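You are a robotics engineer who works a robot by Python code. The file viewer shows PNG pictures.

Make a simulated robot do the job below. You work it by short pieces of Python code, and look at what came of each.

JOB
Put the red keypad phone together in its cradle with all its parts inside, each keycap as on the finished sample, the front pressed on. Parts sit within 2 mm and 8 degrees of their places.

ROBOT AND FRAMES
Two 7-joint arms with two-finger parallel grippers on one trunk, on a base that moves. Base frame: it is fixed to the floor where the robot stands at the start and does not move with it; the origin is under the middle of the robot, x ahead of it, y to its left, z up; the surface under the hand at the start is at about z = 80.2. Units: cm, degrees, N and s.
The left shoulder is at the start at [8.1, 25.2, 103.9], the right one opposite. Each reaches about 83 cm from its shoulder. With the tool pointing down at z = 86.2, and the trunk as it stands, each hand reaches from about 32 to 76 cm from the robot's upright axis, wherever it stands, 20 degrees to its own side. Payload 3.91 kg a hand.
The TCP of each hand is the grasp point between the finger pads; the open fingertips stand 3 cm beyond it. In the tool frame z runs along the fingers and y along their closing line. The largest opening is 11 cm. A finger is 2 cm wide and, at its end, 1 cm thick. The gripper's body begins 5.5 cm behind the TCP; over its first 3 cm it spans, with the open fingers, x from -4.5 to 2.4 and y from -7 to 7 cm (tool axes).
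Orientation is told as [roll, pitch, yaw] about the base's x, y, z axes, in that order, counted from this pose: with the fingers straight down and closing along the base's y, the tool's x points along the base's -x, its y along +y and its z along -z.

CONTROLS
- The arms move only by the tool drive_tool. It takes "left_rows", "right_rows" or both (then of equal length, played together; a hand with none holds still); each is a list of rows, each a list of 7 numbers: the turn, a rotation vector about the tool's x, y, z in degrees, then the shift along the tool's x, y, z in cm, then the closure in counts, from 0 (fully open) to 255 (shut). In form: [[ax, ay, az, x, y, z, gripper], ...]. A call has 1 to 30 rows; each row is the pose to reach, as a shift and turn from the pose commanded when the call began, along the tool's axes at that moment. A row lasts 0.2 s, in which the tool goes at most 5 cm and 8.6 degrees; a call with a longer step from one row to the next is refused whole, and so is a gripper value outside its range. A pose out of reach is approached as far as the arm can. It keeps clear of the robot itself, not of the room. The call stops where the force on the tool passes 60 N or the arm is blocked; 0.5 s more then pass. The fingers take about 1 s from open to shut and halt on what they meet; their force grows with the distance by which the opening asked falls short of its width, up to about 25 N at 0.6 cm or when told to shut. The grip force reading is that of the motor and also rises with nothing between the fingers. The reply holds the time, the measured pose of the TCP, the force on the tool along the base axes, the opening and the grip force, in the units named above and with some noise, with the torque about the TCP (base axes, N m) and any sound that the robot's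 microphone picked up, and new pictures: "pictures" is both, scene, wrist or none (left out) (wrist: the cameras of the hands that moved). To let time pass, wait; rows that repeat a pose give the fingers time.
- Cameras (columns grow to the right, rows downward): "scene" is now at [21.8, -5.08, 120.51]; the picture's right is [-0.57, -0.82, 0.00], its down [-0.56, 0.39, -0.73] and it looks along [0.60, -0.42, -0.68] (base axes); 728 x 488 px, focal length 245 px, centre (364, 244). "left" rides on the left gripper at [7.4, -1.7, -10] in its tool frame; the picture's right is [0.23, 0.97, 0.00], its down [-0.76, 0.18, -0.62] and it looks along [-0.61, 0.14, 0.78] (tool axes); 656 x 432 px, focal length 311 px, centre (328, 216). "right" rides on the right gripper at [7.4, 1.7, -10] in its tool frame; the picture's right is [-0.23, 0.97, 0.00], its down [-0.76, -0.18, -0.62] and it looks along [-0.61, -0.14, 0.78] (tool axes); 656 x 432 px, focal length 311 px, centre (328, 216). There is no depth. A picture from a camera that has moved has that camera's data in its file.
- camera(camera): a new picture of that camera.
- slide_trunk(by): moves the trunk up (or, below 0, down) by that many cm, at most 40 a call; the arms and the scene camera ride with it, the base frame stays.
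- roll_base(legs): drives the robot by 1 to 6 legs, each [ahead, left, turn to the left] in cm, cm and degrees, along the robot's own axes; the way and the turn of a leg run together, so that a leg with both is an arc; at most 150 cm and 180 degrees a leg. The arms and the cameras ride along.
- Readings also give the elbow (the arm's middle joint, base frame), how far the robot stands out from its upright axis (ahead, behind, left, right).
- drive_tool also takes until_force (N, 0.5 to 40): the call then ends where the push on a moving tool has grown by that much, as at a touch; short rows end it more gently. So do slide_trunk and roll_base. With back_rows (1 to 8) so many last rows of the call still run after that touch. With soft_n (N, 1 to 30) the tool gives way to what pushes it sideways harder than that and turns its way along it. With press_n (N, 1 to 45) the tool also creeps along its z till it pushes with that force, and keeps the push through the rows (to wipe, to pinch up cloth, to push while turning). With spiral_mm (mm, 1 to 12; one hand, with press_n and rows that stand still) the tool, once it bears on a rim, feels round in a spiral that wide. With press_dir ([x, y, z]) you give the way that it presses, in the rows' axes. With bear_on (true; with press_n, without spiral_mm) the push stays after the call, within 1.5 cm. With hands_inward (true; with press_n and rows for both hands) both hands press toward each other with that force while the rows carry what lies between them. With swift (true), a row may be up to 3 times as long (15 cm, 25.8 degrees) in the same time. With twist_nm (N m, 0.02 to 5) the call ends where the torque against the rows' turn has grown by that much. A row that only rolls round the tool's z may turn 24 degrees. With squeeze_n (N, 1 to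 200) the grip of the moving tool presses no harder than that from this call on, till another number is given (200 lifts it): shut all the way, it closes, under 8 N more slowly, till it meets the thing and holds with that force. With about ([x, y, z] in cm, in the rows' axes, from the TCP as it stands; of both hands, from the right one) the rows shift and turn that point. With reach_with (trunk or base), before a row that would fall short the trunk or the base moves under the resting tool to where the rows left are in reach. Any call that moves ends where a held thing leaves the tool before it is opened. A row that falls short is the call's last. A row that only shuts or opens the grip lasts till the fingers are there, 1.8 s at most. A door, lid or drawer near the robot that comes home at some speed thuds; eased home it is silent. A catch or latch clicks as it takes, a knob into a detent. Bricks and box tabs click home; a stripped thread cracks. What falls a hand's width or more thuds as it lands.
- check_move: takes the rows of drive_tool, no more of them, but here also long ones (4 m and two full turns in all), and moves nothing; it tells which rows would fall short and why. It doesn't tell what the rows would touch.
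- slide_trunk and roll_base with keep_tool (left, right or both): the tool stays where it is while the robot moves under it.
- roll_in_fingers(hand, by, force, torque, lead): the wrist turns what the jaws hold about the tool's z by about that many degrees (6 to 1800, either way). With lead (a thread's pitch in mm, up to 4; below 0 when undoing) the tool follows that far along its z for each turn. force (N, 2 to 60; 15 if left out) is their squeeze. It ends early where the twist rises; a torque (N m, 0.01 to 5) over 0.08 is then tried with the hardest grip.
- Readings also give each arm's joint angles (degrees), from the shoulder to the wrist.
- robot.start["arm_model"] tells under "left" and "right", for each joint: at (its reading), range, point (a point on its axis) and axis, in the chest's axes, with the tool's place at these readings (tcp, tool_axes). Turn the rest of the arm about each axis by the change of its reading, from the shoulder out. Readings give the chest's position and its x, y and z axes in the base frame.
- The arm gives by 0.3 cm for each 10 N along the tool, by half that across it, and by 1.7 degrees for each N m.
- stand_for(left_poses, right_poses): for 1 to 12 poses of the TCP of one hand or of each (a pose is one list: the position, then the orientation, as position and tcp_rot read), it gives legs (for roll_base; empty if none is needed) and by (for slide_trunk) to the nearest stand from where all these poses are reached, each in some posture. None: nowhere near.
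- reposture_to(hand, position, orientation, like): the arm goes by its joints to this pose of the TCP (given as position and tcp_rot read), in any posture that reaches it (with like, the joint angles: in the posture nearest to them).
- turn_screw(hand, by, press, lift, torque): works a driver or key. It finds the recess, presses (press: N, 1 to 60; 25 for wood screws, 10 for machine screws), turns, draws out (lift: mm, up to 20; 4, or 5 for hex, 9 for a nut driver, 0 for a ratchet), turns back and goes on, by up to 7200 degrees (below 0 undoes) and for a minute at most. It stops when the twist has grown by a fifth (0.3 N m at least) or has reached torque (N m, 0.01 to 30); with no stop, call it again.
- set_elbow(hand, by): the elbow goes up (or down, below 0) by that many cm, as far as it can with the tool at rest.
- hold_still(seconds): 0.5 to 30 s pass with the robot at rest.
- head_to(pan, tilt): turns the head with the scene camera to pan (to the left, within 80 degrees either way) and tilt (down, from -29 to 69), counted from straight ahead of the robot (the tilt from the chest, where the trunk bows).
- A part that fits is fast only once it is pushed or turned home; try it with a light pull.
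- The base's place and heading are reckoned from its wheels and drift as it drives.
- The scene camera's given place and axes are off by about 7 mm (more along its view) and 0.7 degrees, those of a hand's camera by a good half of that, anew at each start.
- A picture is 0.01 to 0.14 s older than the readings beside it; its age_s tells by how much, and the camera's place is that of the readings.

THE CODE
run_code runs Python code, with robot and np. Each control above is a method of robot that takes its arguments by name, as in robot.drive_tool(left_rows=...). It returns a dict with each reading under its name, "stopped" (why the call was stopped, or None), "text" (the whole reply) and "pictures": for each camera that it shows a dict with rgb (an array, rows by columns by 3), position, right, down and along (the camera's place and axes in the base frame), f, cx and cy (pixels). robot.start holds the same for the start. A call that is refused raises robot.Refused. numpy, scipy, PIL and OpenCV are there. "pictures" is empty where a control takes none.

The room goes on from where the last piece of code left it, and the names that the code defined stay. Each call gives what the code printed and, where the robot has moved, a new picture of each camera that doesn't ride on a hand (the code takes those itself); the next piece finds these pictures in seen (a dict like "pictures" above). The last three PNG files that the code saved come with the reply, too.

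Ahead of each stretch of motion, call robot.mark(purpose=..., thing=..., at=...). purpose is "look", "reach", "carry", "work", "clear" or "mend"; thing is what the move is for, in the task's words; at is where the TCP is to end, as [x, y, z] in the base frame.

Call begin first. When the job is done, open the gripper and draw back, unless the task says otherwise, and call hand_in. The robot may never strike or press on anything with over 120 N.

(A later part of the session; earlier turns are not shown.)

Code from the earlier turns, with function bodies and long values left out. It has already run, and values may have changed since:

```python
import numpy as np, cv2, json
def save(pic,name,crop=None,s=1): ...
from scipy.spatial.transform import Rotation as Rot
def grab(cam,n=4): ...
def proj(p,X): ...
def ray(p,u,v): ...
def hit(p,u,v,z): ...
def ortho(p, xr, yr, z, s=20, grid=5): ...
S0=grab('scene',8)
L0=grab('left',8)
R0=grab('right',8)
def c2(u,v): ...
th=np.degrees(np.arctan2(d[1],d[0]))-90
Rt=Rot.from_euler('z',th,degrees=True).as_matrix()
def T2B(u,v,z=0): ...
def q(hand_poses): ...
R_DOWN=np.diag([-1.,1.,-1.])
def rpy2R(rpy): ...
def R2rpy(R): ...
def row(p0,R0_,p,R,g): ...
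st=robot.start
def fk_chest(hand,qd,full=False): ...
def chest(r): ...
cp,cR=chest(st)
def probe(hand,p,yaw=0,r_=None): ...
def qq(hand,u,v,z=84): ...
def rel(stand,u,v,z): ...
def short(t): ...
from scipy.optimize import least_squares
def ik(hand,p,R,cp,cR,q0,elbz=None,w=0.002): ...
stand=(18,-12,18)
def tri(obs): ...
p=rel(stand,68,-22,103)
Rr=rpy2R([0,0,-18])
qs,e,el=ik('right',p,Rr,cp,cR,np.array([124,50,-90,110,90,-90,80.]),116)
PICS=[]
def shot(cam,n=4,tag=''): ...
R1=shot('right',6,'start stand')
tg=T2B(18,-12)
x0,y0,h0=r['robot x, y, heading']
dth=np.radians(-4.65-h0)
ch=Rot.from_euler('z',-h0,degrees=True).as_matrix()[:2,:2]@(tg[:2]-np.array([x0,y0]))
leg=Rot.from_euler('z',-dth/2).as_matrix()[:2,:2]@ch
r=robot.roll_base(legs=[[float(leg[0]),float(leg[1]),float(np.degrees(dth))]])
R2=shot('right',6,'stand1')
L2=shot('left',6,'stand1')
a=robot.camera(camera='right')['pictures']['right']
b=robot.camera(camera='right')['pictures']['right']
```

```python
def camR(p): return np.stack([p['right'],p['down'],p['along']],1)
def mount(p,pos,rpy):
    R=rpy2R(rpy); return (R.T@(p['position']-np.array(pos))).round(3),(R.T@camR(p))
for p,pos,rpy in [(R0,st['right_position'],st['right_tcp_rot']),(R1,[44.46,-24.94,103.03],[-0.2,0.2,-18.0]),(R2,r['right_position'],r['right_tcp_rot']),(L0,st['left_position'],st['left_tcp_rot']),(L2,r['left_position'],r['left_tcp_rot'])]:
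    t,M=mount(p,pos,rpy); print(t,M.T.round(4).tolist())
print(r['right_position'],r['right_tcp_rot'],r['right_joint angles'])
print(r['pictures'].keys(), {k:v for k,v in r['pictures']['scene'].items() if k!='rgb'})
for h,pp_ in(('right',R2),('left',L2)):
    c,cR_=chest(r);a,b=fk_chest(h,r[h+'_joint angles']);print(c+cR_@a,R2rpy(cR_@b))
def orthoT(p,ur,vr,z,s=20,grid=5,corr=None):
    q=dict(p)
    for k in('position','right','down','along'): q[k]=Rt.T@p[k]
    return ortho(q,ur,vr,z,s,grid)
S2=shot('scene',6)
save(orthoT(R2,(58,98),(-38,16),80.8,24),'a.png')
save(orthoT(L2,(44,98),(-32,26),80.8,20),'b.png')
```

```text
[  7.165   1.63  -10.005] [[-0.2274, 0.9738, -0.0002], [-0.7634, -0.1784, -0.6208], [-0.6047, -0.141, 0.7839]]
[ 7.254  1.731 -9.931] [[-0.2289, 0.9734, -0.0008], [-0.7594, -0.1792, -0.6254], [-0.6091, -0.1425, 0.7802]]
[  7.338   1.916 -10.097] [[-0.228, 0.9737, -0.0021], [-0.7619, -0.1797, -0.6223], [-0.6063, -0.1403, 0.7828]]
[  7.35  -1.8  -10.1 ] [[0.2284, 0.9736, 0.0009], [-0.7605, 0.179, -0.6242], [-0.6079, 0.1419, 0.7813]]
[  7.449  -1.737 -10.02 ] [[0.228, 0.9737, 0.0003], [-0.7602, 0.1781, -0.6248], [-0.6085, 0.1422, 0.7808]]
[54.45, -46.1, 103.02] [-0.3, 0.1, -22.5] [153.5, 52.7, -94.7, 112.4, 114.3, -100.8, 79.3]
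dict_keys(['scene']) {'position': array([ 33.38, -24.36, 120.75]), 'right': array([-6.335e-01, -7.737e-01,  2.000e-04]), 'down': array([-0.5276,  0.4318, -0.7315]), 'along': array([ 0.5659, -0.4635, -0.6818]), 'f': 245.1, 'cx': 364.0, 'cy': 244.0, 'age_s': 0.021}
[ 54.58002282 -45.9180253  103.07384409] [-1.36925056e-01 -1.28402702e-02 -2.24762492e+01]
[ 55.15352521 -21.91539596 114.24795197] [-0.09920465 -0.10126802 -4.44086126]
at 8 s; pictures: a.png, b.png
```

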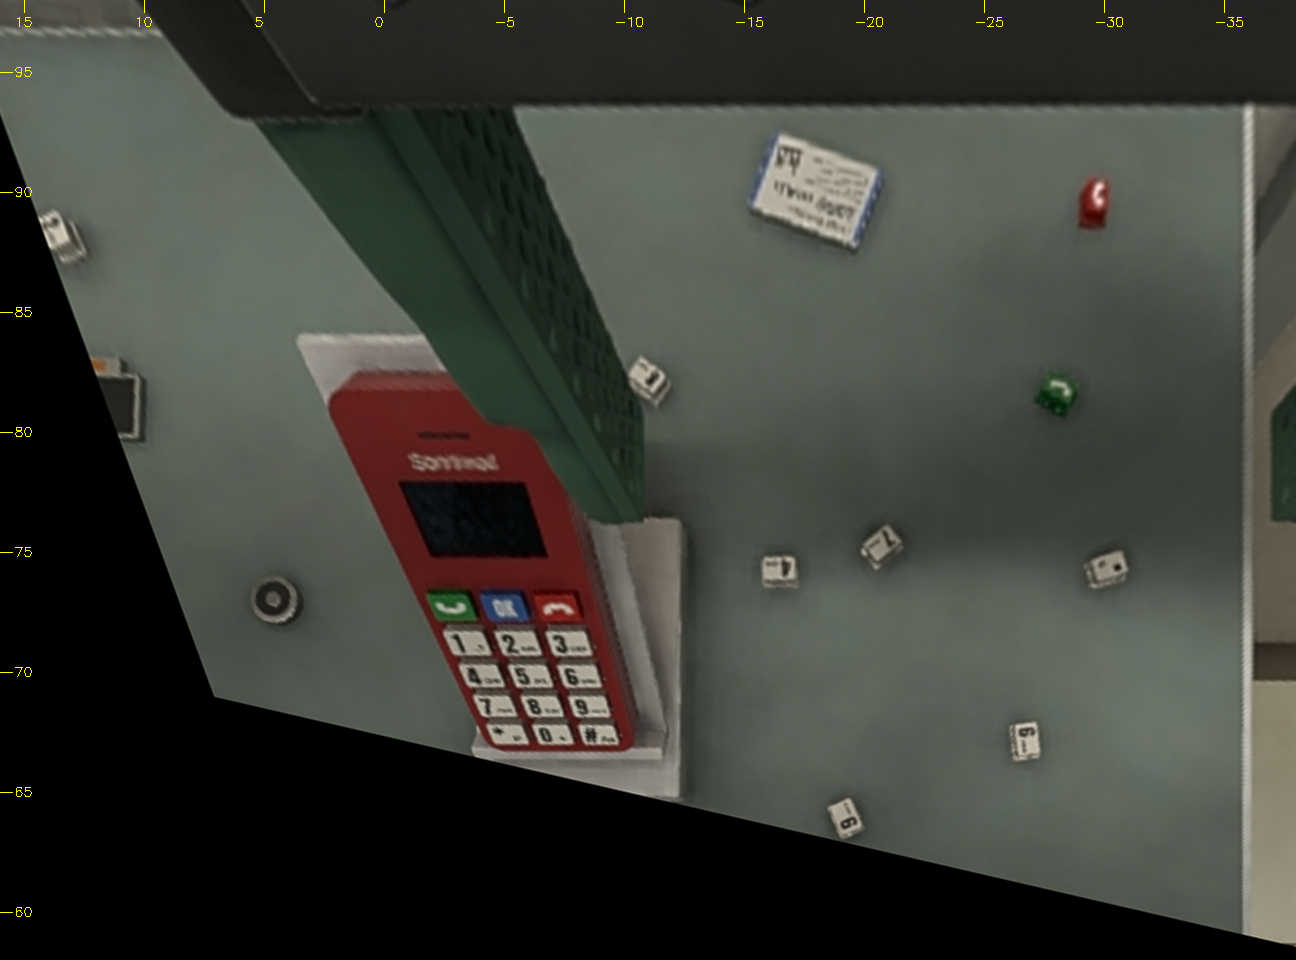

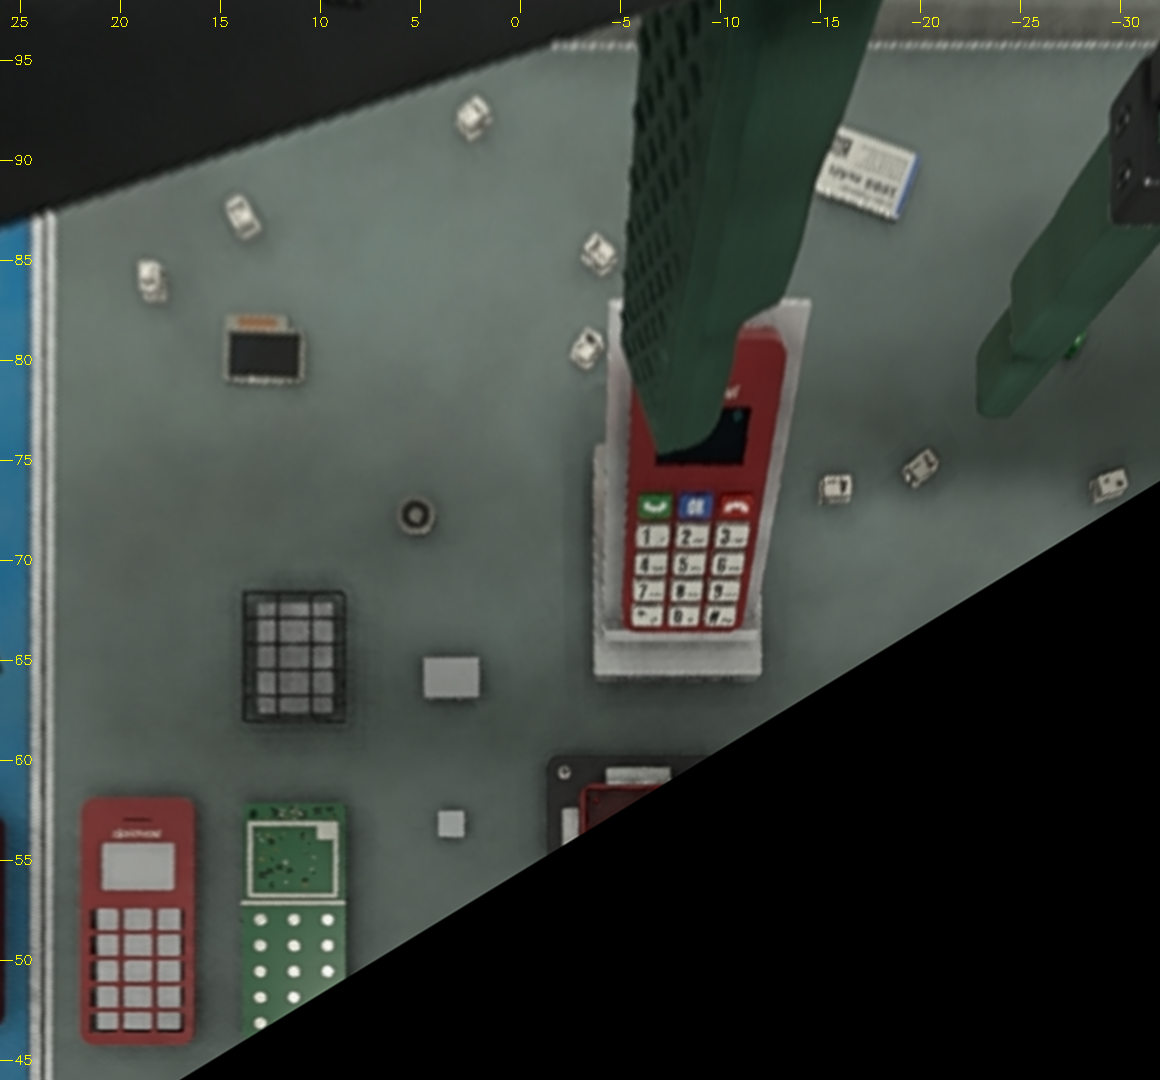

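```python
def nominal_mount(hand):
    s=1 if hand=='right' else -1
    az=np.radians(13.18)*s; ti=np.radians(38.63)
    right=np.array([-np.sin(az),np.cos(az),0]); rad=np.array([np.cos(az),np.sin(az),0])
    along=-np.sin(ti)*rad+np.cos(ti)*np.array([0,0,1.]); down=np.cross(along,right)
    return np.array([7.36,1.725*s,-10.02]),np.stack([right,down,along],1)
MOUNT={h:nominal_mount(h) for h in('left','right')}
def orthon(M):
    u,_,vt=np.linalg.svd(M);return u@vt
def tool_from_pic(p,hand=None):
    hand=hand or p['cam']; t,M=MOUNT[hand]; R=orthon(camR(p))@M.T
    return Rt.T@(p['position']-R@t),Rt.T@R     # table frame
def cur(hand):
    return tool_from_pic(robot.camera(camera=hand)['pictures'][hand],hand)
def yawR(y): return Rot.from_euler('z',y,degrees=True).as_matrix()@R_DOWN
YAW={'left':-4.4-th,'right':-22.5-th}; GRIP={'left':0,'right':0}
def g_of(gap): return float(np.clip(255*(1-gap/11.),0,255))
def yaw_of(R,near):
    y=R2rpy(R)[2]; return y+360*np.round((near-y)/360)
LOG=[];LAST={}
def plan(hand,wps,v=4.0,w=8.0,sm=0.45,nmin=1,hold=0,state=None):
    # wps: (u,v,z,yaw,gap[,speed]); table frame; returns rows
    p0,R0_=state or cur(hand); y0=yaw_of(R0_,YAW[hand]); res=Rot.from_matrix(R0_@yawR(y0).T).as_rotvec()
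    K=[np.r_[p0,y0,GRIP[hand]]];T=[0.]
    for wp in wps:
        k=np.r_[wp[:4],K[-1][4] if wp[4] is None else g_of(wp[4])].astype(float)
        vv=wp[5] if len(wp)>5 else v
        T.append(T[-1]+max(np.linalg.norm(k[:3]-K[-1][:3])/vv,abs(k[3]-K[-1][3])/w,abs(k[4]-K[-1][4])/50,1e-3));K.append(k)
    K=np.array(K);T=np.array(T); W=sm/0.2
    n=max(int(np.ceil(T[-1]+W-1e-6)),nmin); T=T*(n-W)/T[-1] if n>W else T
    rows=[];prev=np.zeros(3)
    for i in range(1,n+1):
        ts=i-np.linspace(0,W,21) if i<n else np.array([T[-1]+1])
        k=np.array([np.interp(ts,T,K[:,j]).mean() for j in range(5)])
        R=Rot.from_rotvec(res*(1-i/n)).as_matrix()@yawR(k[3])
        rw=row(p0,R0_,k[:3],R,int(round(k[4]))); rv=np.array(rw[:3]); a=np.linalg.norm(rv)
        if a>90 and rv@prev<0: rv=rv/a*(a-360)
        prev=rv; rows.append([*np.round(rv,3).tolist(),*np.round(rw[3:6],4).tolist(),rw[6]])
    rows+= [rows[-1]]*hold
    return rows,K[-1]
def report(r,hand):
    p,R=cur(hand); YAW[hand]=yaw_of(R,YAW[hand])
    LOG.append((hand,Rt.T@np.array(r[hand+'_position']),Rt.T@rpy2R(r[hand+'_tcp_rot']),p,R))
    LAST['r']=r
    print('%s t=%.1f p=%s rpy=%s yaw=%.2f gap=%s gf=%s F=%s el=%s q=%s stop=%s'%(hand,r['time_s'],p.round(2),R2rpy(R)[:2].round(2),YAW[hand],r[hand+'_finger_gap'],r[hand+'_grip_force'],(Rt.T@np.array(r[hand+'_ft_force'])).round(1),(Rt.T@np.array(r[hand+'_elbow'])).round(0),np.round(r[hand+'_joint angles']).astype(int).tolist(),r['stopped']))
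    known=set(robot.start.keys())
    extra={k:v for k,v in r.items() if k not in known}
    if extra: print('   extra:',extra)
def go(hand,wps,check=True,dry=False,v=4.0,w=8.0,sm=0.45,nmin=1,hold=0,**kw):
    rows,k=plan(hand,wps,v,w,sm,nmin,hold)
    assert len(rows)<=30,len(rows)
    if check or dry:
        t=robot.check_move(**{hand+'_rows':rows})['text']
        if dry: print(len(rows),t); return
        if 'would fall short' in t: raise RuntimeError(t)
    r=robot.drive_tool(**{hand+'_rows':rows},**kw)
    YAW[hand]=k[3];GRIP[hand]=int(round(k[4])); report(r,hand); return r
def mark(purpose,thing,p): robot.mark(purpose=purpose,thing=thing,at=(Rt@np.array(p[:3],float)).round(1).tolist())
for h in('left','right'):
    p,R=cur(h);print(h,p.round(2),R2rpy(R).round(2))
go('right',[(86,-19,93,-19.4,6.5)],dry=True)
go('left',[(42,38,110,18,11)],dry=True)
```

```text
left [ 59.23   0.97 114.23] [-1.000e-02 -4.000e-02  1.825e+01]
right [ 68.01 -21.35 103.08] [-0.15  0.22  0.16]
8 every row is in reach
13 left hand would fall short: row 4, 12, 13 (row 4: the arm would meet the robot's body; short by 2.5 cm and 0.0 degrees; another posture of the arm reaches the last pose; with reach_with the robot looks for a place from which the rows are in reach)
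at 8 s; pictures: scene
```

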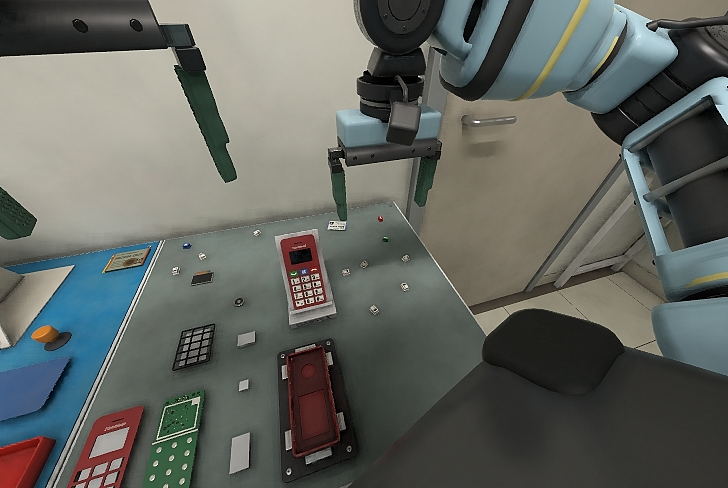

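```python
X,e=tri([(S0,(73,262)),(L2,(1197/2,436/2))]);print('driver top',(Rt.T@X).round(1),e)
for w_ in ([(46,36,103,18,11)],[(58,15,105,18,11),(46,36,103,18,11)],[(58,15,105,18,11),(44,38,103,18,11)]):
    go('left',w_,dry=True)
```

```text
driver top [56.2 41.3 92.7] [[4.1, 1.4], [3.1, 2.7]]
13 every row is in reach
13 every row is in reach
14 every row is in reach
at 8 s; pictures: scene
```

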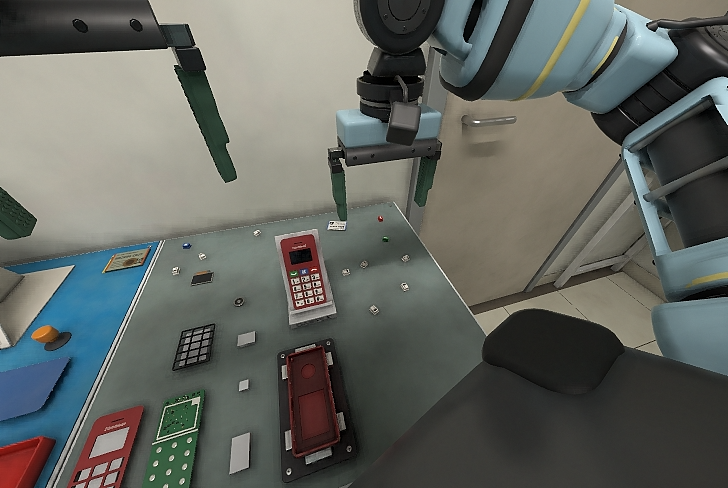

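```python
def go2(lw,rw,**kw):
    n=max(len(plan('left',lw)[0]),len(plan('right',rw)[0]))
    lr,kl=plan('left',lw,nmin=n);rr,kr=plan('right',rw,nmin=n)
    t=robot.check_move(left_rows=lr,right_rows=rr)['text']
    if 'would fall short' in t: raise RuntimeError(t)
    r=robot.drive_tool(left_rows=lr,right_rows=rr,**kw)
    for h,k in(('left',kl),('right',kr)):
        YAW[h]=k[3];GRIP[h]=int(round(k[4]));report(r,h)
    return r
mark('reach','battery',(89.5,-18.3,90))
r=go2([(46,36,103,18,11)],[(89.5,-18.3,90,-19.4,6.5)])
R3=shot('right',6,'above battery');save(R3,'a.png',(0,0,656,300),2)
save(orthoT(R3,(79,97),(-32,-2),80.7,45,1),'b.png')
L3=shot('left',6,'park');save(L3,'c.png',(0,0,656,300),2)
```

```text
left t=10.7 p=[ 46.15  36.   103.41] rpy=[-0.11  0.12] yaw=18.24 gap=11.0 gf=0.1 F=[-0.4 -0.5  0.1] el=[ 21.  48. 110.] q=[143, 70, -80, 114, -71, 112, -132] stop=None
   extra: {"left joints allow a turn about the tool's z of": [40.0, -300.0], "right joints allow a turn about the tool's z of": [110.0, -230.0]}
right t=10.7 p=[ 89.59 -18.32  89.83] rpy=[0.25 0.25] yaw=-19.08 gap=6.57 gf=0.0 F=[-0.1  0.9  0.1] el=[ 66. -39. 109.] q=[134, 32, -102, 61, 101, -89, 65] stop=None
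   extra: {"left joints allow a turn about the tool's z of": [40.0, -300.0], "right joints allow a turn about the tool's z of": [110.0, -230.0]}
at 11 s; pictures: scene, a.png, b.png, c.png
```

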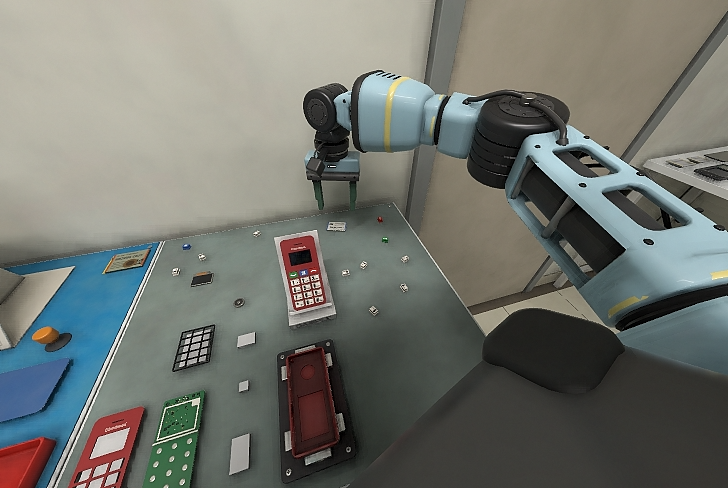

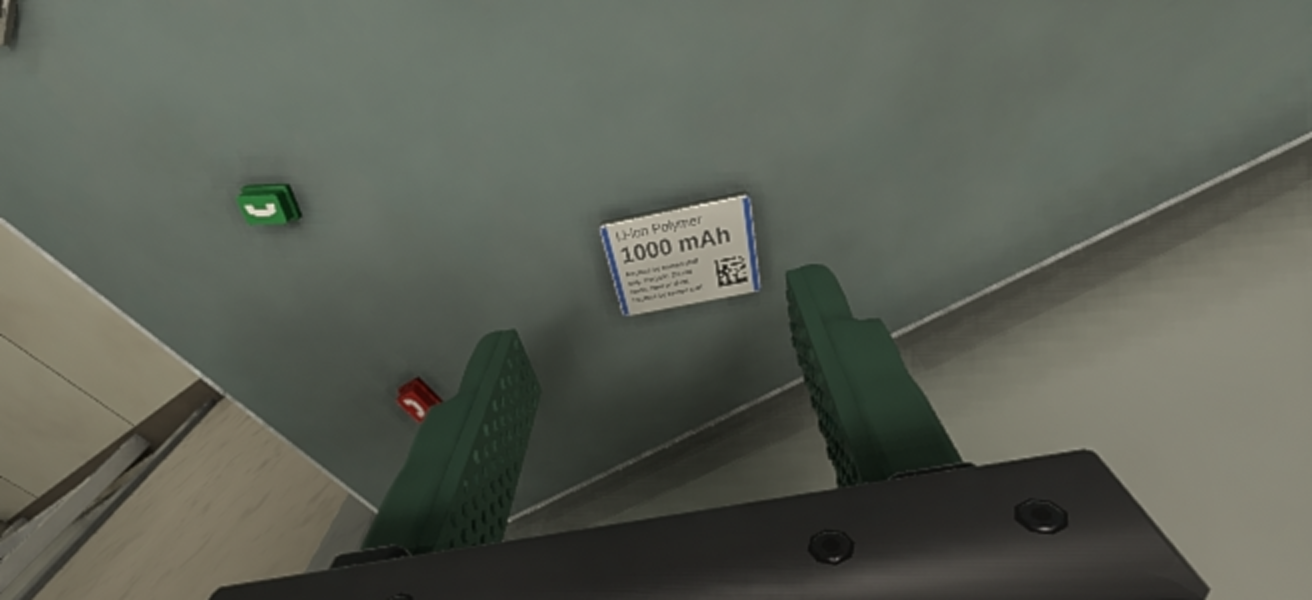

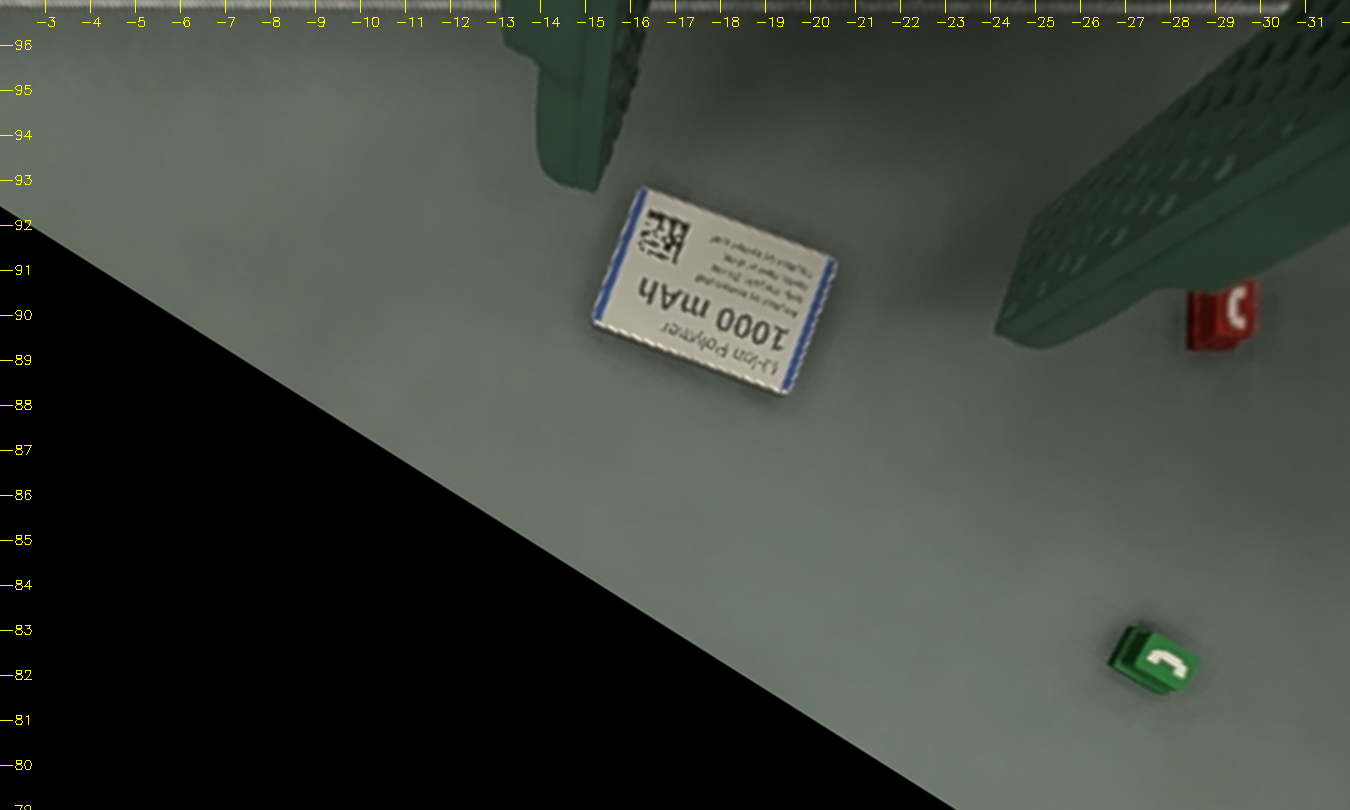

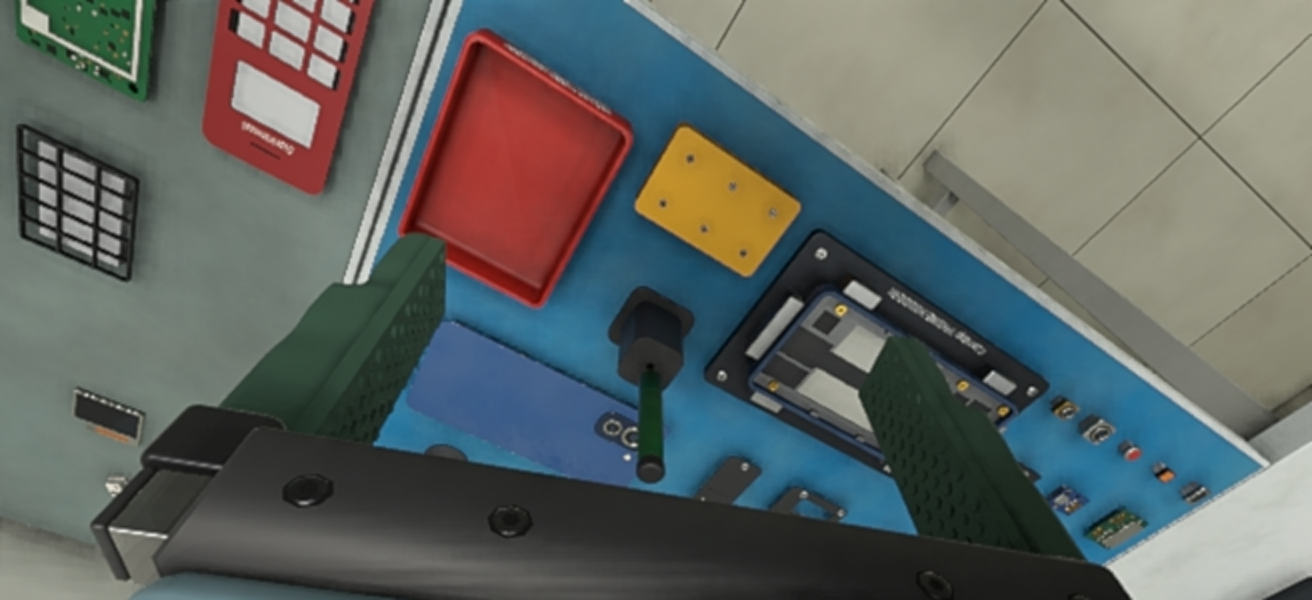

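```python
def zoom(p,box,s,pts=None,gamma=1.0,step=10):
    x0,y0,x1,y1=box; im=p['rgb'] if isinstance(p,dict) else p
    im=cv2.resize(im[y0:y1,x0:x1],None,fx=s,fy=s,interpolation=cv2.INTER_CUBIC)
    if gamma!=1: im=(255*(im/255.)**gamma).astype(np.uint8)
    im=np.ascontiguousarray(im)
    for x in range(int(np.ceil(x0/step))*step,x1,step):
        cv2.line(im,((x-x0)*s,0),((x-x0)*s,6),(255,255,0),1);cv2.putText(im,str(x),((x-x0)*s-10,18),0,0.35,(255,255,0),1)
    for y in range(int(np.ceil(y0/step))*step,y1,step):
        cv2.line(im,(0,(y-y0)*s),(6,(y-y0)*s),(255,255,0),1);cv2.putText(im,str(y),(8,(y-y0)*s+4),0,0.35,(255,255,0),1)
    if pts is not None:
        for u,v in np.reshape(pts,(-1,2)):
            cv2.circle(im,(int(round((u-x0)*s*16-8)),int(round((v-y0)*s*16-8))),32,(255,0,255),-1,cv2.LINE_AA,4)
    return im
def projtool(hand,X,mt=None):
    t,M=mt or MOUNT[hand]; d=(np.asarray(X,float)-t)@M
    return np.stack([328+310.7*d[...,0]/d[...,2],216+310.7*d[...,1]/d[...,2]],-1)
def tips(g): return np.array([[x,y*g/2,3] for y in(1,-1) for x in(1,-1)])
print(projtool('right',tips(11)).round(1),projtool('right',tips(6.57)).round(1))
a=np.hstack([zoom(R2,(175,160,255,240),8,projtool('right',tips(11)),.6),zoom(R2,(425,110,505,190),8,projtool('right',tips(11)),.6)])
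b=np.hstack([zoom(R3,(210,155,290,235),8,projtool('right',tips(6.57)),.6),zoom(R3,(380,120,460,200),8,projtool('right',tips(6.57)),.6)])
save(np.vstack([a,b]),'a.png')
save(zoom(R3,(290,85,390,170),12),'b.png')
save(zoom(R3,(105,80,165,125),16,gamma=.7),'c.png')
```

```text
[[446.  124.8]
 [445.9 164.4]
 [212.8 174.7]
 [230.1 206.8]] [[394.8 135.7]
 [398.8 173.7]
 [255.8 165.5]
 [270.2 198.9]]
at 11 s; pictures: a.png, b.png, c.png
```

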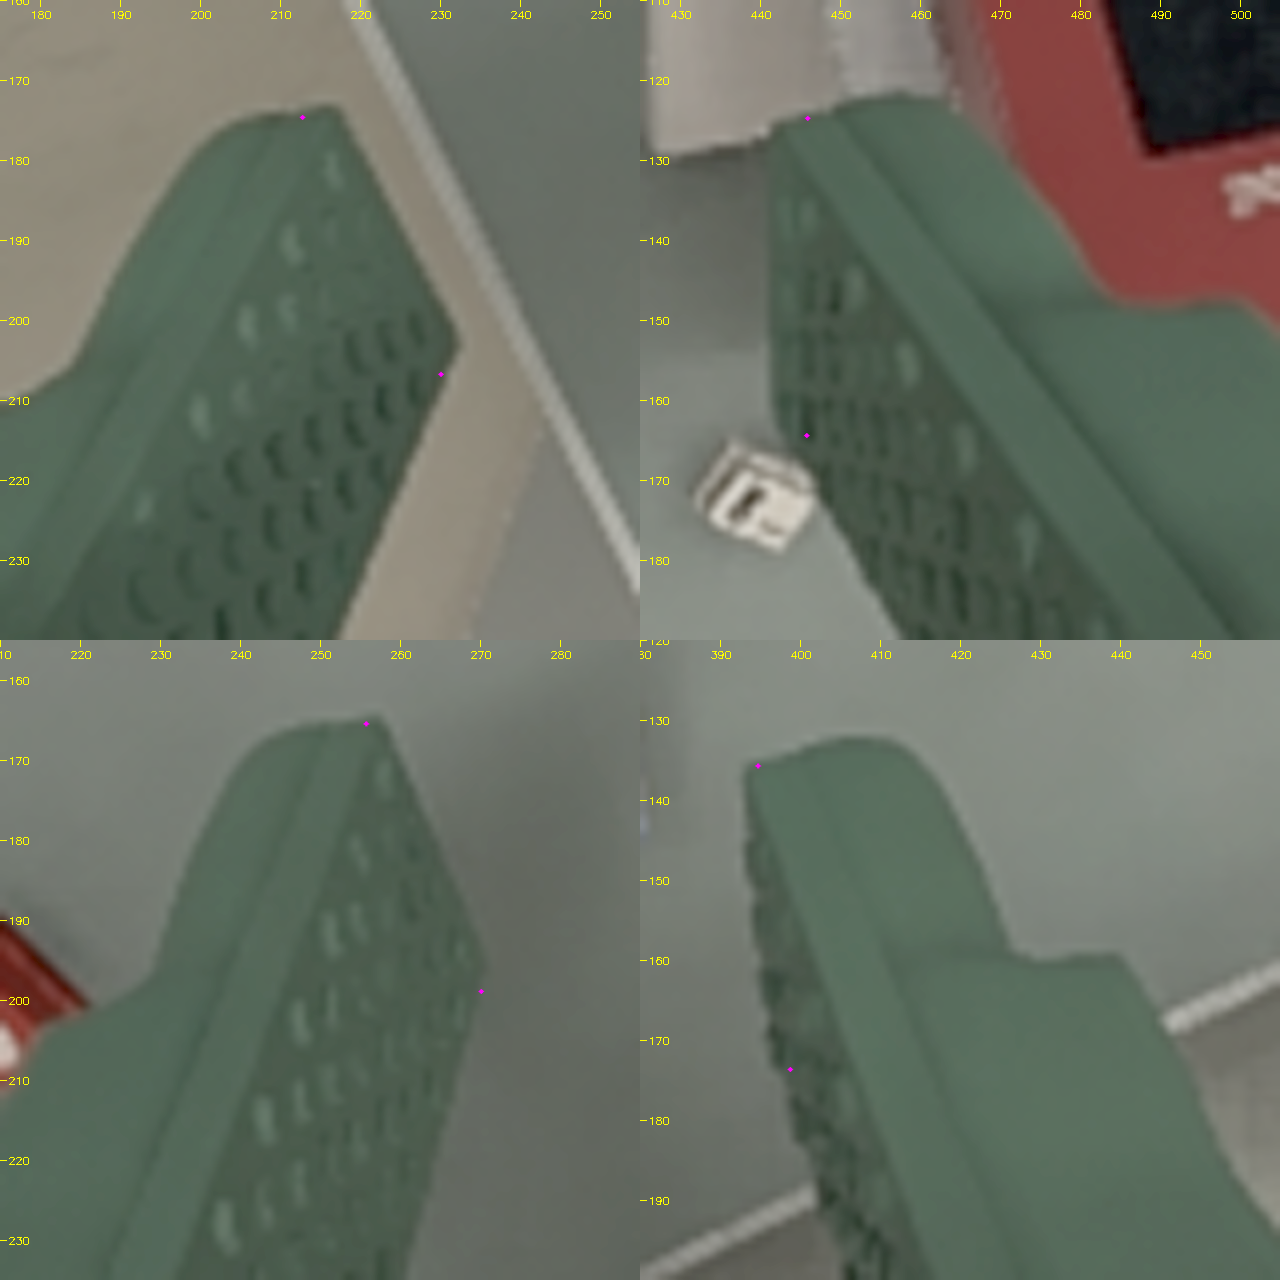

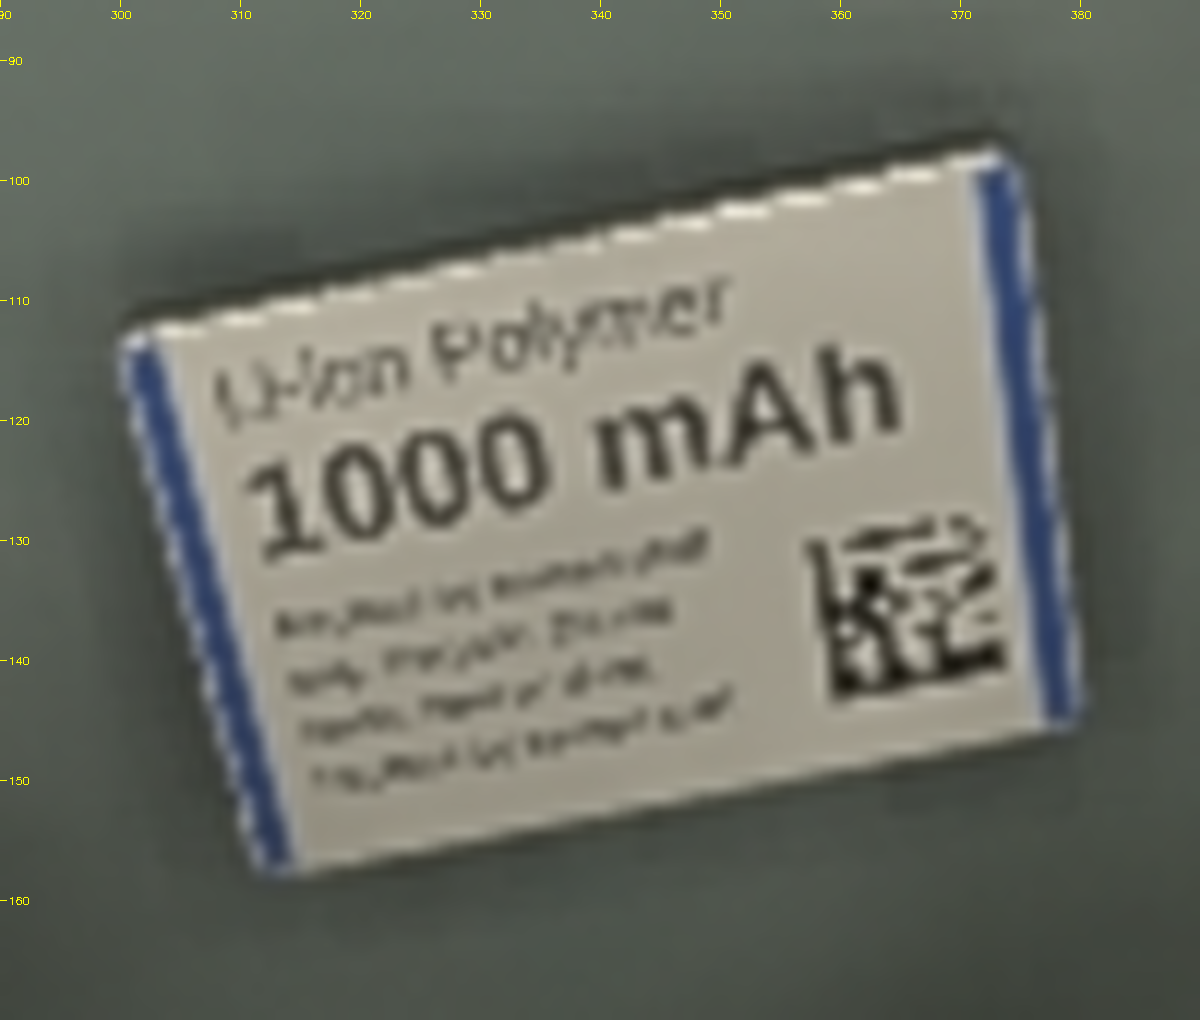

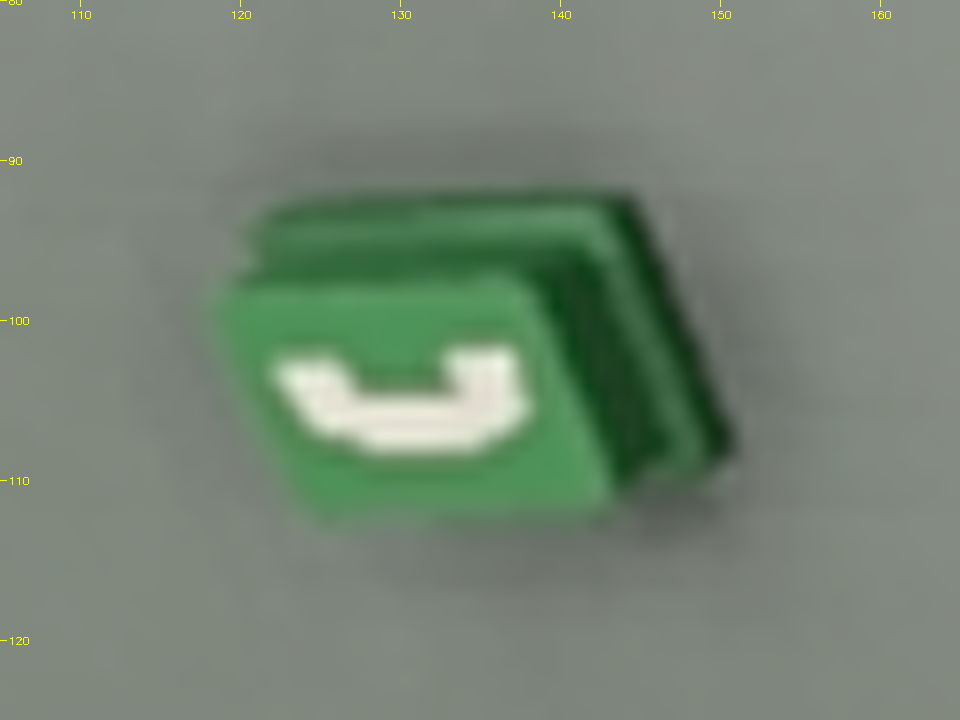

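```python
from scipy.ndimage import map_coordinates, gaussian_filter
def gray(p): return (p['rgb'] if isinstance(p,dict) else p).astype(float).mean(2)
def samp(g,uv): 
    uv=np.asarray(uv); return map_coordinates(g,[uv[...,1]-.5,uv[...,0]-.5],order=3,mode='nearest')
def trace(p,a,b,n=40,hw=5,mode='edge'):
    g=gaussian_filter(gray(p),0.7);a=np.array(a,float);b=np.array(b,float);d=(b-a)/np.linalg.norm(b-a);nn=np.array([-d[1],d[0]])
    o=np.arange(-hw,hw,.05);out=[]
    for t in np.linspace(0,1,n):
        c=a+(b-a)*t
        pr=np.mean([samp(g,c+d*k+o[:,None]*nn) for k in np.arange(-3,3.1,1)],0)
        s={'edge':np.abs(np.gradient(pr)),'ridge':pr,'dark':-pr}[mode]; out.append(o[np.argmax(s)])
    return np.array(out)
np.set_printoptions(linewidth=200,suppress=True)
print(trace(R3,(450,166),(652,68),12,5,'ridge').round(1), trace(R3,(262,257),(392,194),8,5,'ridge').round(1))
print(trace(R3,(262,257),(652,68),30,6,'ridge').round(1))
print(trace(R2,(150,287),(540,226),20,4).round(1))
print(trace(R2,(143,3),(270,262),20,5,'ridge').round(1))
print(trace(L3,(320,4),(630,230),20,6,'edge').round(1))
save(zoom(R3,(0,0,656,432),2,step=50),'a.png')
```

```text
[0.  0.1 0.3 0.3 0.4 0.5 0.5 0.6 0.8 0.9 0.8 1. ] [-0.7 -0.5 -0.3 -0.1 -0.1 -0.  -0.1 -0.1]
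[-0.7 -0.4 -0.5 -0.3 -0.2 -0.2 -0.2 -0.  -0.2 -0.1 -0.1  3.9 -4.2  5.2  0.1  0.2  0.2  0.3  0.4  0.5  0.5  0.6  0.6  0.7  0.7  0.8  0.8  1.   1.   1. ]
[-0.5 -0.6 -0.7 -0.  -0.1 -0.1 -0.2 -0.3 -0.4 -0.5 -0.5 -0.6 -0.7 -0.7 -0.7 -0.8 -0.9 -1.8 -0.5 -3.5]
[ 4.9  4.9  1.7  1.6  1.5  1.3  1.3  1.1  1.1  0.9  0.8  0.8  0.7  0.9  0.9  0.7  0.4  0.2  0.  -0.1]
[ 1.8  1.8  1.8  1.8  1.8  1.8  1.7  1.7  1.7  1.7  1.7  1.7  1.7  1.7  1.6  1.6  1.6  1.6  1.6 -1.8]
at 11 s; pictures: a.png
```

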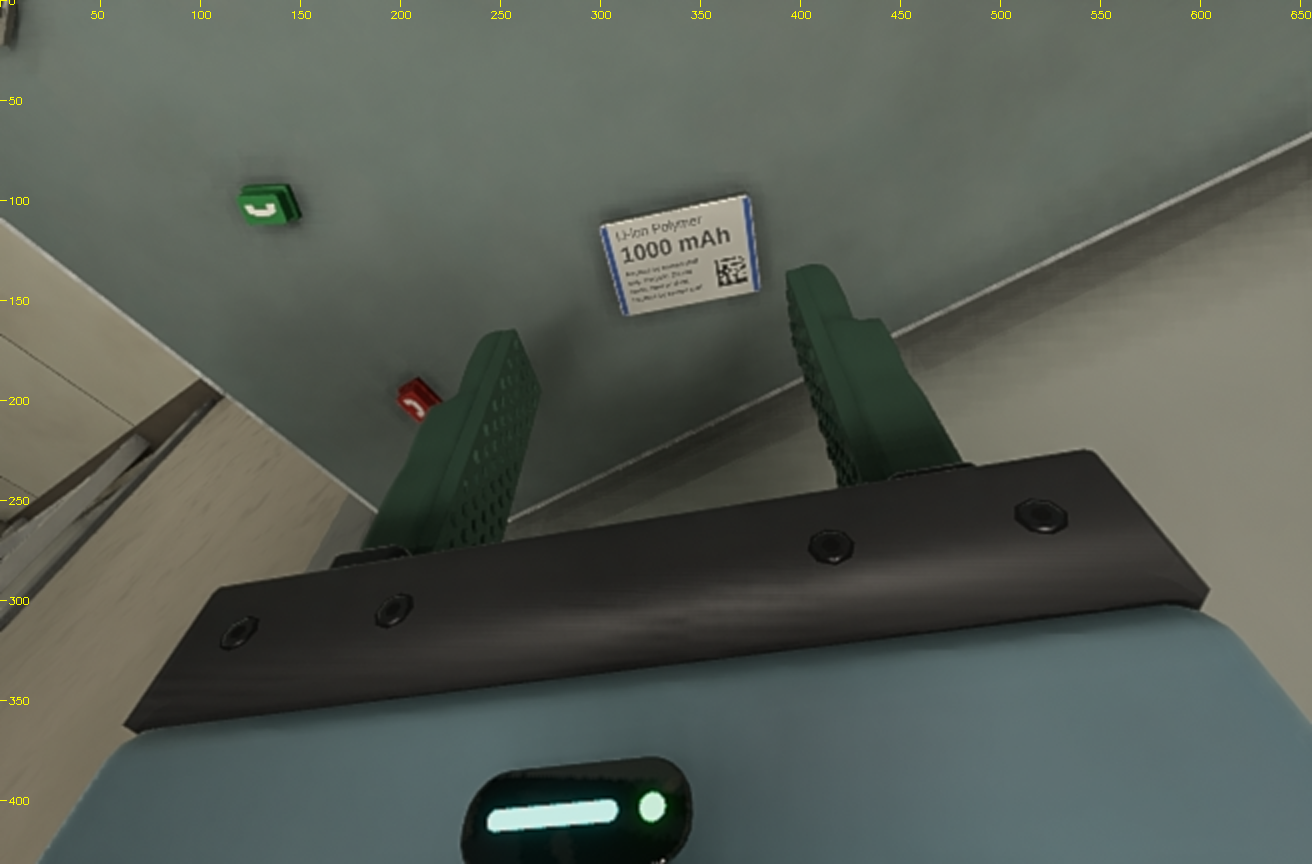

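```python
CAL={'left':np.zeros(6),'right':np.zeros(6)}   # offset in camera axes (cm), rotation (deg)
def true_mount(hand,c=None):
    c=CAL[hand] if c is None else c; t,M=MOUNT[hand]
    return t+M@c[:3], M@Rot.from_rotvec(c[3:6],degrees=True).as_matrix()
STAND={0:np.zeros(3),1:np.zeros(3),2:np.zeros(3)}  # du,dv,dyaw of each stand's odometry frame into the stand-1 frame
CURSTAND=1
for p in (S0,L0,R0): p['stand']=0
R0['cam']='right';L0['cam']='left';R1['stand']=0
for p in (R2,L2,R3,L3): p['stand']=1
for p in (R0,L0): p['id']=len(PICS);PICS.append(p)
_shot=shot
def shot(cam,n=6,tag=''):
    p=_shot(cam,n,tag);p['stand']=CURSTAND;p['gap']=LAST['r'][cam+'_finger_gap'] if cam!='scene' else None;return p
def toolpose(p):
    if 'tp' not in p: p['tp']=tool_from_pic(p)
    return p['tp']
def cal(p,c=None,so=None):
    tp,R=toolpose(p); t,M=true_mount(p['cam'],c); pos=tp+R@t; A=R@M
    so=STAND[p['stand']] if so is None else so
    if np.any(so):
        Z=Rot.from_euler('z',so[2],degrees=True).as_matrix(); o=np.array([53,-6,0.]); pos=Z@(pos-o)+o+np.r_[so[:2],0];A=Z@A
    return dict(rgb=p['rgb'],position=pos,right=A[:,0],down=A[:,1],along=A[:,2],f=p['f'],cx=p['cx'],cy=p['cy'])
def patch(q,X,half,s,ang=0,hv=None):
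    hv=hv or half
    a=(np.arange(int(2*half*s))+.5)/s-half; b=(np.arange(int(2*hv*s))+.5)/s-hv
    A,B=np.meshgrid(-a,-b,indexing='ij'); c_,s_=np.cos(np.radians(ang)),np.sin(np.radians(ang))
    uv=proj(q,np.stack([X[0]+c_*A-s_*B,X[1]+s_*A+c_*B,np.full_like(A,X[2])],-1)).astype(np.float32)
    return cv2.remap(q['rgb'].astype(np.float32),uv[...,0]-.5,uv[...,1]-.5,cv2.INTER_CUBIC)
def pixsize(q,X): return np.linalg.norm(np.array(X)-q['position'])/q['f']
def match(qa,qb,X,half=0.5,srch=0.6,s=50,Xb=None):
    Xb=X if Xb is None else Xb
    A=patch(qa,X,half,s).mean(2);B=patch(qb,Xb,half+srch,s).mean(2)
    pa,pb=pixsize(qa,X),pixsize(qb,X);m=max(pa,pb)*1.05
    A=gaussian_filter(A,0.7*s*np.sqrt(m*m-pa*pa));B=gaussian_filter(B,0.7*s*np.sqrt(m*m-pb*pb))
    C=cv2.matchTemplate(B,A,cv2.TM_CCOEFF_NORMED); i,j=np.unravel_index(C.argmax(),C.shape)
    if not(0<i<C.shape[0]-1 and 0<j<C.shape[1]-1): return None,0
    di=(C[i-1,j]-C[i+1,j])/(2*(C[i-1,j]-2*C[i,j]+C[i+1,j]));dj=(C[i,j-1]-C[i,j+1])/(2*(C[i,j-1]-2*C[i,j]+C[i,j+1]))
    return np.array([Xb[0]-(i+di-(C.shape[0]-1)/2)/s,Xb[1]-(j+dj-(C.shape[1]-1)/2)/s,Xb[2]]),float(C[i,j])
OBS={};PT={};FOBS=[];ZG={}
def addfeat(name,pref,uv,z,others,half=0.5,srch=0.9,zg=None,thr=0.7):
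    qa=cal(pref);X=hit(qa,*uv,z);PT[name]=X;OBS[name]={pref['id']:np.array(uv,float)};out=[]
    if zg: ZG[name]=zg
    for p in others:
        qb=cal(p);Y,c=match(qa,qb,X,half,srch)
        if c>thr: OBS[name][p['id']]=proj(qb,Y)
        out.append((p['id'],round(c,2),None if Y is None else (Y-X)[:2].round(2).tolist()))
    print(name,X.round(2),out)
FING={'right':np.array([1.0,-1.0,0.0]),'left':np.array([1.0,-1.0,0.0])}
def BA(verbose=True,fw=1.0):
    names=[n for n in OBS if len(OBS[n])>1]; groups=sorted({ZG[n] for n in names if n in ZG})
    x0=np.r_[CAL['right'],CAL['left'],STAND[0],STAND[2],FING['right'],FING['left'],[np.mean([PT[n][2] for n in names if ZG.get(n)==g]) for g in groups],np.ravel([PT[n] for n in names])]
    ids=sorted({i for n in names for i in OBS[n]}); ng=len(groups)
    idx={i:[k for k,n in enumerate(names) if i in OBS[n]] for i in ids}; uvs={i:np.array([OBS[names[k]][i] for k in idx[i]]) for i in ids}
    def f(x,det=False):
        C={'right':x[:6],'left':x[6:12]};SO={0:x[12:15],1:np.zeros(3),2:x[15:18]};F={'right':x[18:21],'left':x[21:24]};zg=x[24:24+ng];P=x[24+ng:].reshape(-1,3);e=[];D={}
        for i in ids:
            p=PICS[i];q=cal(p,C[p['cam']],SO[p['stand']]);d=proj(q,P[idx[i]])-uvs[i];e.append(d.ravel()/0.25);D[i]=d
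        fe=[]
        for hand,gap,sy,near,uv in FOBS:
            X=[F[hand][0 if near else 1],sy*(gap/2+F[hand][2]),3.0];d=projtool(hand,X,true_mount(hand,C[hand]))-uv;fe.append(d);e.append(fw*d/(0.5 if near else 1.0))
        for h in C: e+= [C[h]/np.array([.3,.3,.6,.5,.5,.5]),(F[h]-[1,-1,0])/np.array([.15,.15,.1]),[(F[h][0]+F[h][1])/0.03]]
        e+=[SO[0]/1.,SO[2]/1.,[(P[k,2]-zg[groups.index(ZG[n])])/0.01 for k,n in enumerate(names) if n in ZG]]
        if det: return D,fe
        return np.concatenate([np.ravel(a) for a in e])
    s=least_squares(f,x0,loss='soft_l1',f_scale=2.0,x_scale='jac');x=s.x
    sd=np.sqrt(np.diag(np.linalg.pinv(s.jac.T@s.jac)))
    CAL['right']=x[:6].copy();CAL['left']=x[6:12].copy();STAND[0]=x[12:15].copy();STAND[2]=x[15:18].copy();FING['right']=x[18:21].copy();FING['left']=x[21:24].copy()
    for k,n in enumerate(names): PT[n]=x[24+ng+3*k:27+ng+3*k].copy()
    D,fe=f(x,True)
    print('R',x[:6].round(3),'sd',sd[:6].round(3));print('L',x[6:12].round(3),'sd',sd[6:12].round(3));print('stands',x[12:18].round(3),'fing',x[18:24].round(3))
    print('z groups',{g:(round(x[24+k],3),round(sd[24+k],3)) for k,g in enumerate(groups)})
    print('rms',{i:round(float(np.sqrt((D[i]**2).mean())),2) for i in ids})
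    bad=[(names[idx[i][k]],i,D[i][k].round(1).tolist()) for i in ids for k in range(len(idx[i])) if np.abs(D[i][k]).max()>0.7]
    if bad: print('bad',bad)
    if verbose:
        print('fing res',np.round(fe,1).tolist())
        for k,n in enumerate(names): print('  ',n,PT[n].round(3),sd[24+ng+3*k:27+ng+3*k].round(3),len(OBS[n]))
FOBS+=[('right',11,1,1,(441.2,125.4)),('right',11,1,0,(441.5,161.5)),('right',11,-1,1,(217.2,172.8)),('right',11,-1,0,(232.6,202.8)),
       ('right',6.57,1,1,(392.9,135.7)),('right',6.57,-1,1,(257.8,164.3)),('right',6.57,-1,0,(270.8,195.5))]
addfeat('bt_qr',R3,(365,136),80.7,[R2],0.7,zg='batt');addfeat('bt_1',R3,(318,126),80.7,[R2],0.8,zg='batt');addfeat('bt_h',R3,(355,116),80.7,[R2],0.8,zg='batt')
addfeat('green',R3,(130.5,104.5),81.0,[R2,R0],0.45,zg='key')
addfeat('red',R3,(207,202),81.0,[R2],0.4,zg='key')
addfeat('k9',R2,(341.5,14),81,[R0,R1],0.5,zg='key');addfeat('k6',R2,(272.5,73),81,[R0],0.5,zg='key');addfeat('k4',R2,(386.5,120.5),81,[R0,R1],0.5,zg='key');addfeat('k7',R2,(348.5,137),81,[R0,R1],0.5,zg='key')
addfeat('spk',R2,(608.5,58),80.7,[R0,R1],0.9)
addfeat('k0',R1,(68,82),81,[R0],0.5,zg='key')
for k,uv in enumerate([(276.2,19.3),(358.6,4.8),(369.2,151.5),(306.2,159.8)]): addfeat('scr%d'%k,R1,uv,80.8,[R0],0.4 if k!=1 else 0.3,zg='scr')
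addfeat('ris_s',R1,(420.8,122),80.8,[R0],0.8,zg='ris');addfeat('ris_d',R1,(418.5,180),80.8,[R0],1.4,zg='ris');addfeat('ris_b',R1,(424,39),80.8,[R0],2.1,zg='ris')
BA()
```

```text
bt_qr [ 91.74 -16.78  80.7 ] [(1, 0.82, [-0.26, -0.08])]
bt_1 [ 89.53 -19.    80.7 ] [(1, 0.82, [-0.35, -0.15])]
bt_h [ 90.23 -16.68  80.7 ] [(1, 0.88, [-0.28, -0.08])]
green [ 82.27 -27.74  81.  ] [(1, 0.97, [-0.56, -0.4]), (6, 0.95, [-0.71, -0.3])]
red [ 89.91 -29.18  81.  ] [(1, 0.98, [-0.34, -0.46])]
k9 [ 63.89 -19.27  81.  ] [(6, 0.93, [-0.12, 0.05]), (0, 0.95, [-0.06, 0.25])]
k6 [ 67.1  -26.73  81.  ] [(6, 0.91, [-0.21, 0.05])]
k4 [ 74.29 -16.52  81.  ] [(6, 0.92, [-0.12, 0.07]), (0, 0.94, [-0.05, 0.24])]
k7 [ 75.21 -20.79  81.  ] [(6, 0.9, [-0.16, 0.08]), (0, 0.93, [-0.09, 0.29])]
spk [73.05  4.65 80.7 ] [(6, 0.75, [-0.16, 0.07]), (0, 0.83, [-0.09, 0.16])]
k0 [ 48.11 -31.38  81.  ] [(6, 0.94, [-0.17, -0.37])]
scr0 [46.08 -9.86 80.8 ] [(6, 0.95, [-0.17, -0.04])]
scr1 [46.1  -2.59 80.8 ] [(6, 0.92, [-0.18, -0.01])]
scr2 [60.07 -2.62 80.8 ] [(6, 0.82, [-0.12, -0.05])]
scr3 [60.05 -9.91 80.8 ] [(6, 0.92, [-0.17, -0.02])]
ris_s [57.43  3.05 80.8 ] [(6, 0.23, [-0.53, 0.1])]
ris_d [64.75  3.02 80.8 ] [(6, 0.99, [-0.12, -0.02])]
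ris_b [49.56  3.06 80.8 ] [(6, 0.98, [-0.16, 0.0])]
R [ 0.124  0.209 -0.528  0.082 -0.387 -0.276] sd [0.032 0.037 0.132 0.086 0.088 0.109]
L [ 0. -0.  0. -0. -0.  0.] sd [0.3 0.3 0.6 0.5 0.5 0.5]
stands [-0.364  0.155 -0.042  0.     0.    -0.   ] fing [ 0.95  -0.951  0.015  1.    -1.    -0.   ]
z groups {'batt': (np.float64(80.309), np.float64(0.16)), 'key': (np.float64(80.674), np.float64(0.109)), 'ris': (np.float64(80.7), np.float64(0.189)), 'scr': (np.float64(80.813), np.float64(0.128))}
rms {0: 0.27, 1: 0.33, 4: 0.18, 6: 0.32}
bad [('red', 1, [0.8, -0.3]), ('scr1', 6, [-0.1, 0.7])]
fing res [[0.7, -0.0], [0.6, 0.4], [-0.2, 0.0], [0.0, -0.2], [-0.3, 0.1], [0.5, -0.2], [0.6, -0.5]]
   bt_qr [ 91.962 -16.844  80.309] [0.07  0.045 0.16 ] 2
   bt_1 [ 89.652 -19.181  80.308] [0.063 0.05  0.16 ] 2
   bt_h [ 90.381 -16.743  80.309] [0.066 0.044 0.16 ] 2
   green [ 82.03  -28.377  80.671] [0.058 0.053 0.11 ] 3
   red [ 90.065 -29.883  80.672] [0.051 0.056 0.11 ] 2
   k9 [ 63.747 -19.363  80.677] [0.068 0.05  0.109] 3
   k6 [ 67.028 -27.016  80.673] [0.065 0.05  0.11 ] 2
   k4 [ 74.395 -16.542  80.675] [0.065 0.047 0.11 ] 3
   k7 [ 75.351 -20.912  80.675] [0.062 0.046 0.11 ] 3
   spk [73.074  5.069 80.303] [0.082 0.077 0.154] 3
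   k0 [ 47.613 -32.19   80.675] [0.09  0.097 0.109] 2
   scr0 [45.495 -9.89  80.813] [0.092 0.095 0.128] 2
   scr1 [45.526 -2.509 80.812] [0.1   0.098 0.129] 2
   scr2 [59.693 -2.575 80.812] [0.09  0.071 0.129] 2
   scr3 [59.665 -9.94  80.813] [0.084 0.068 0.129] 2
   ris_d [64.467  3.17  80.7  ] [0.117 0.079 0.189] 2
   ris_b [49.059  3.243 80.7  ] [0.104 0.103 0.189] 2
at 11 s; pictures: none, as the robot has not moved
```

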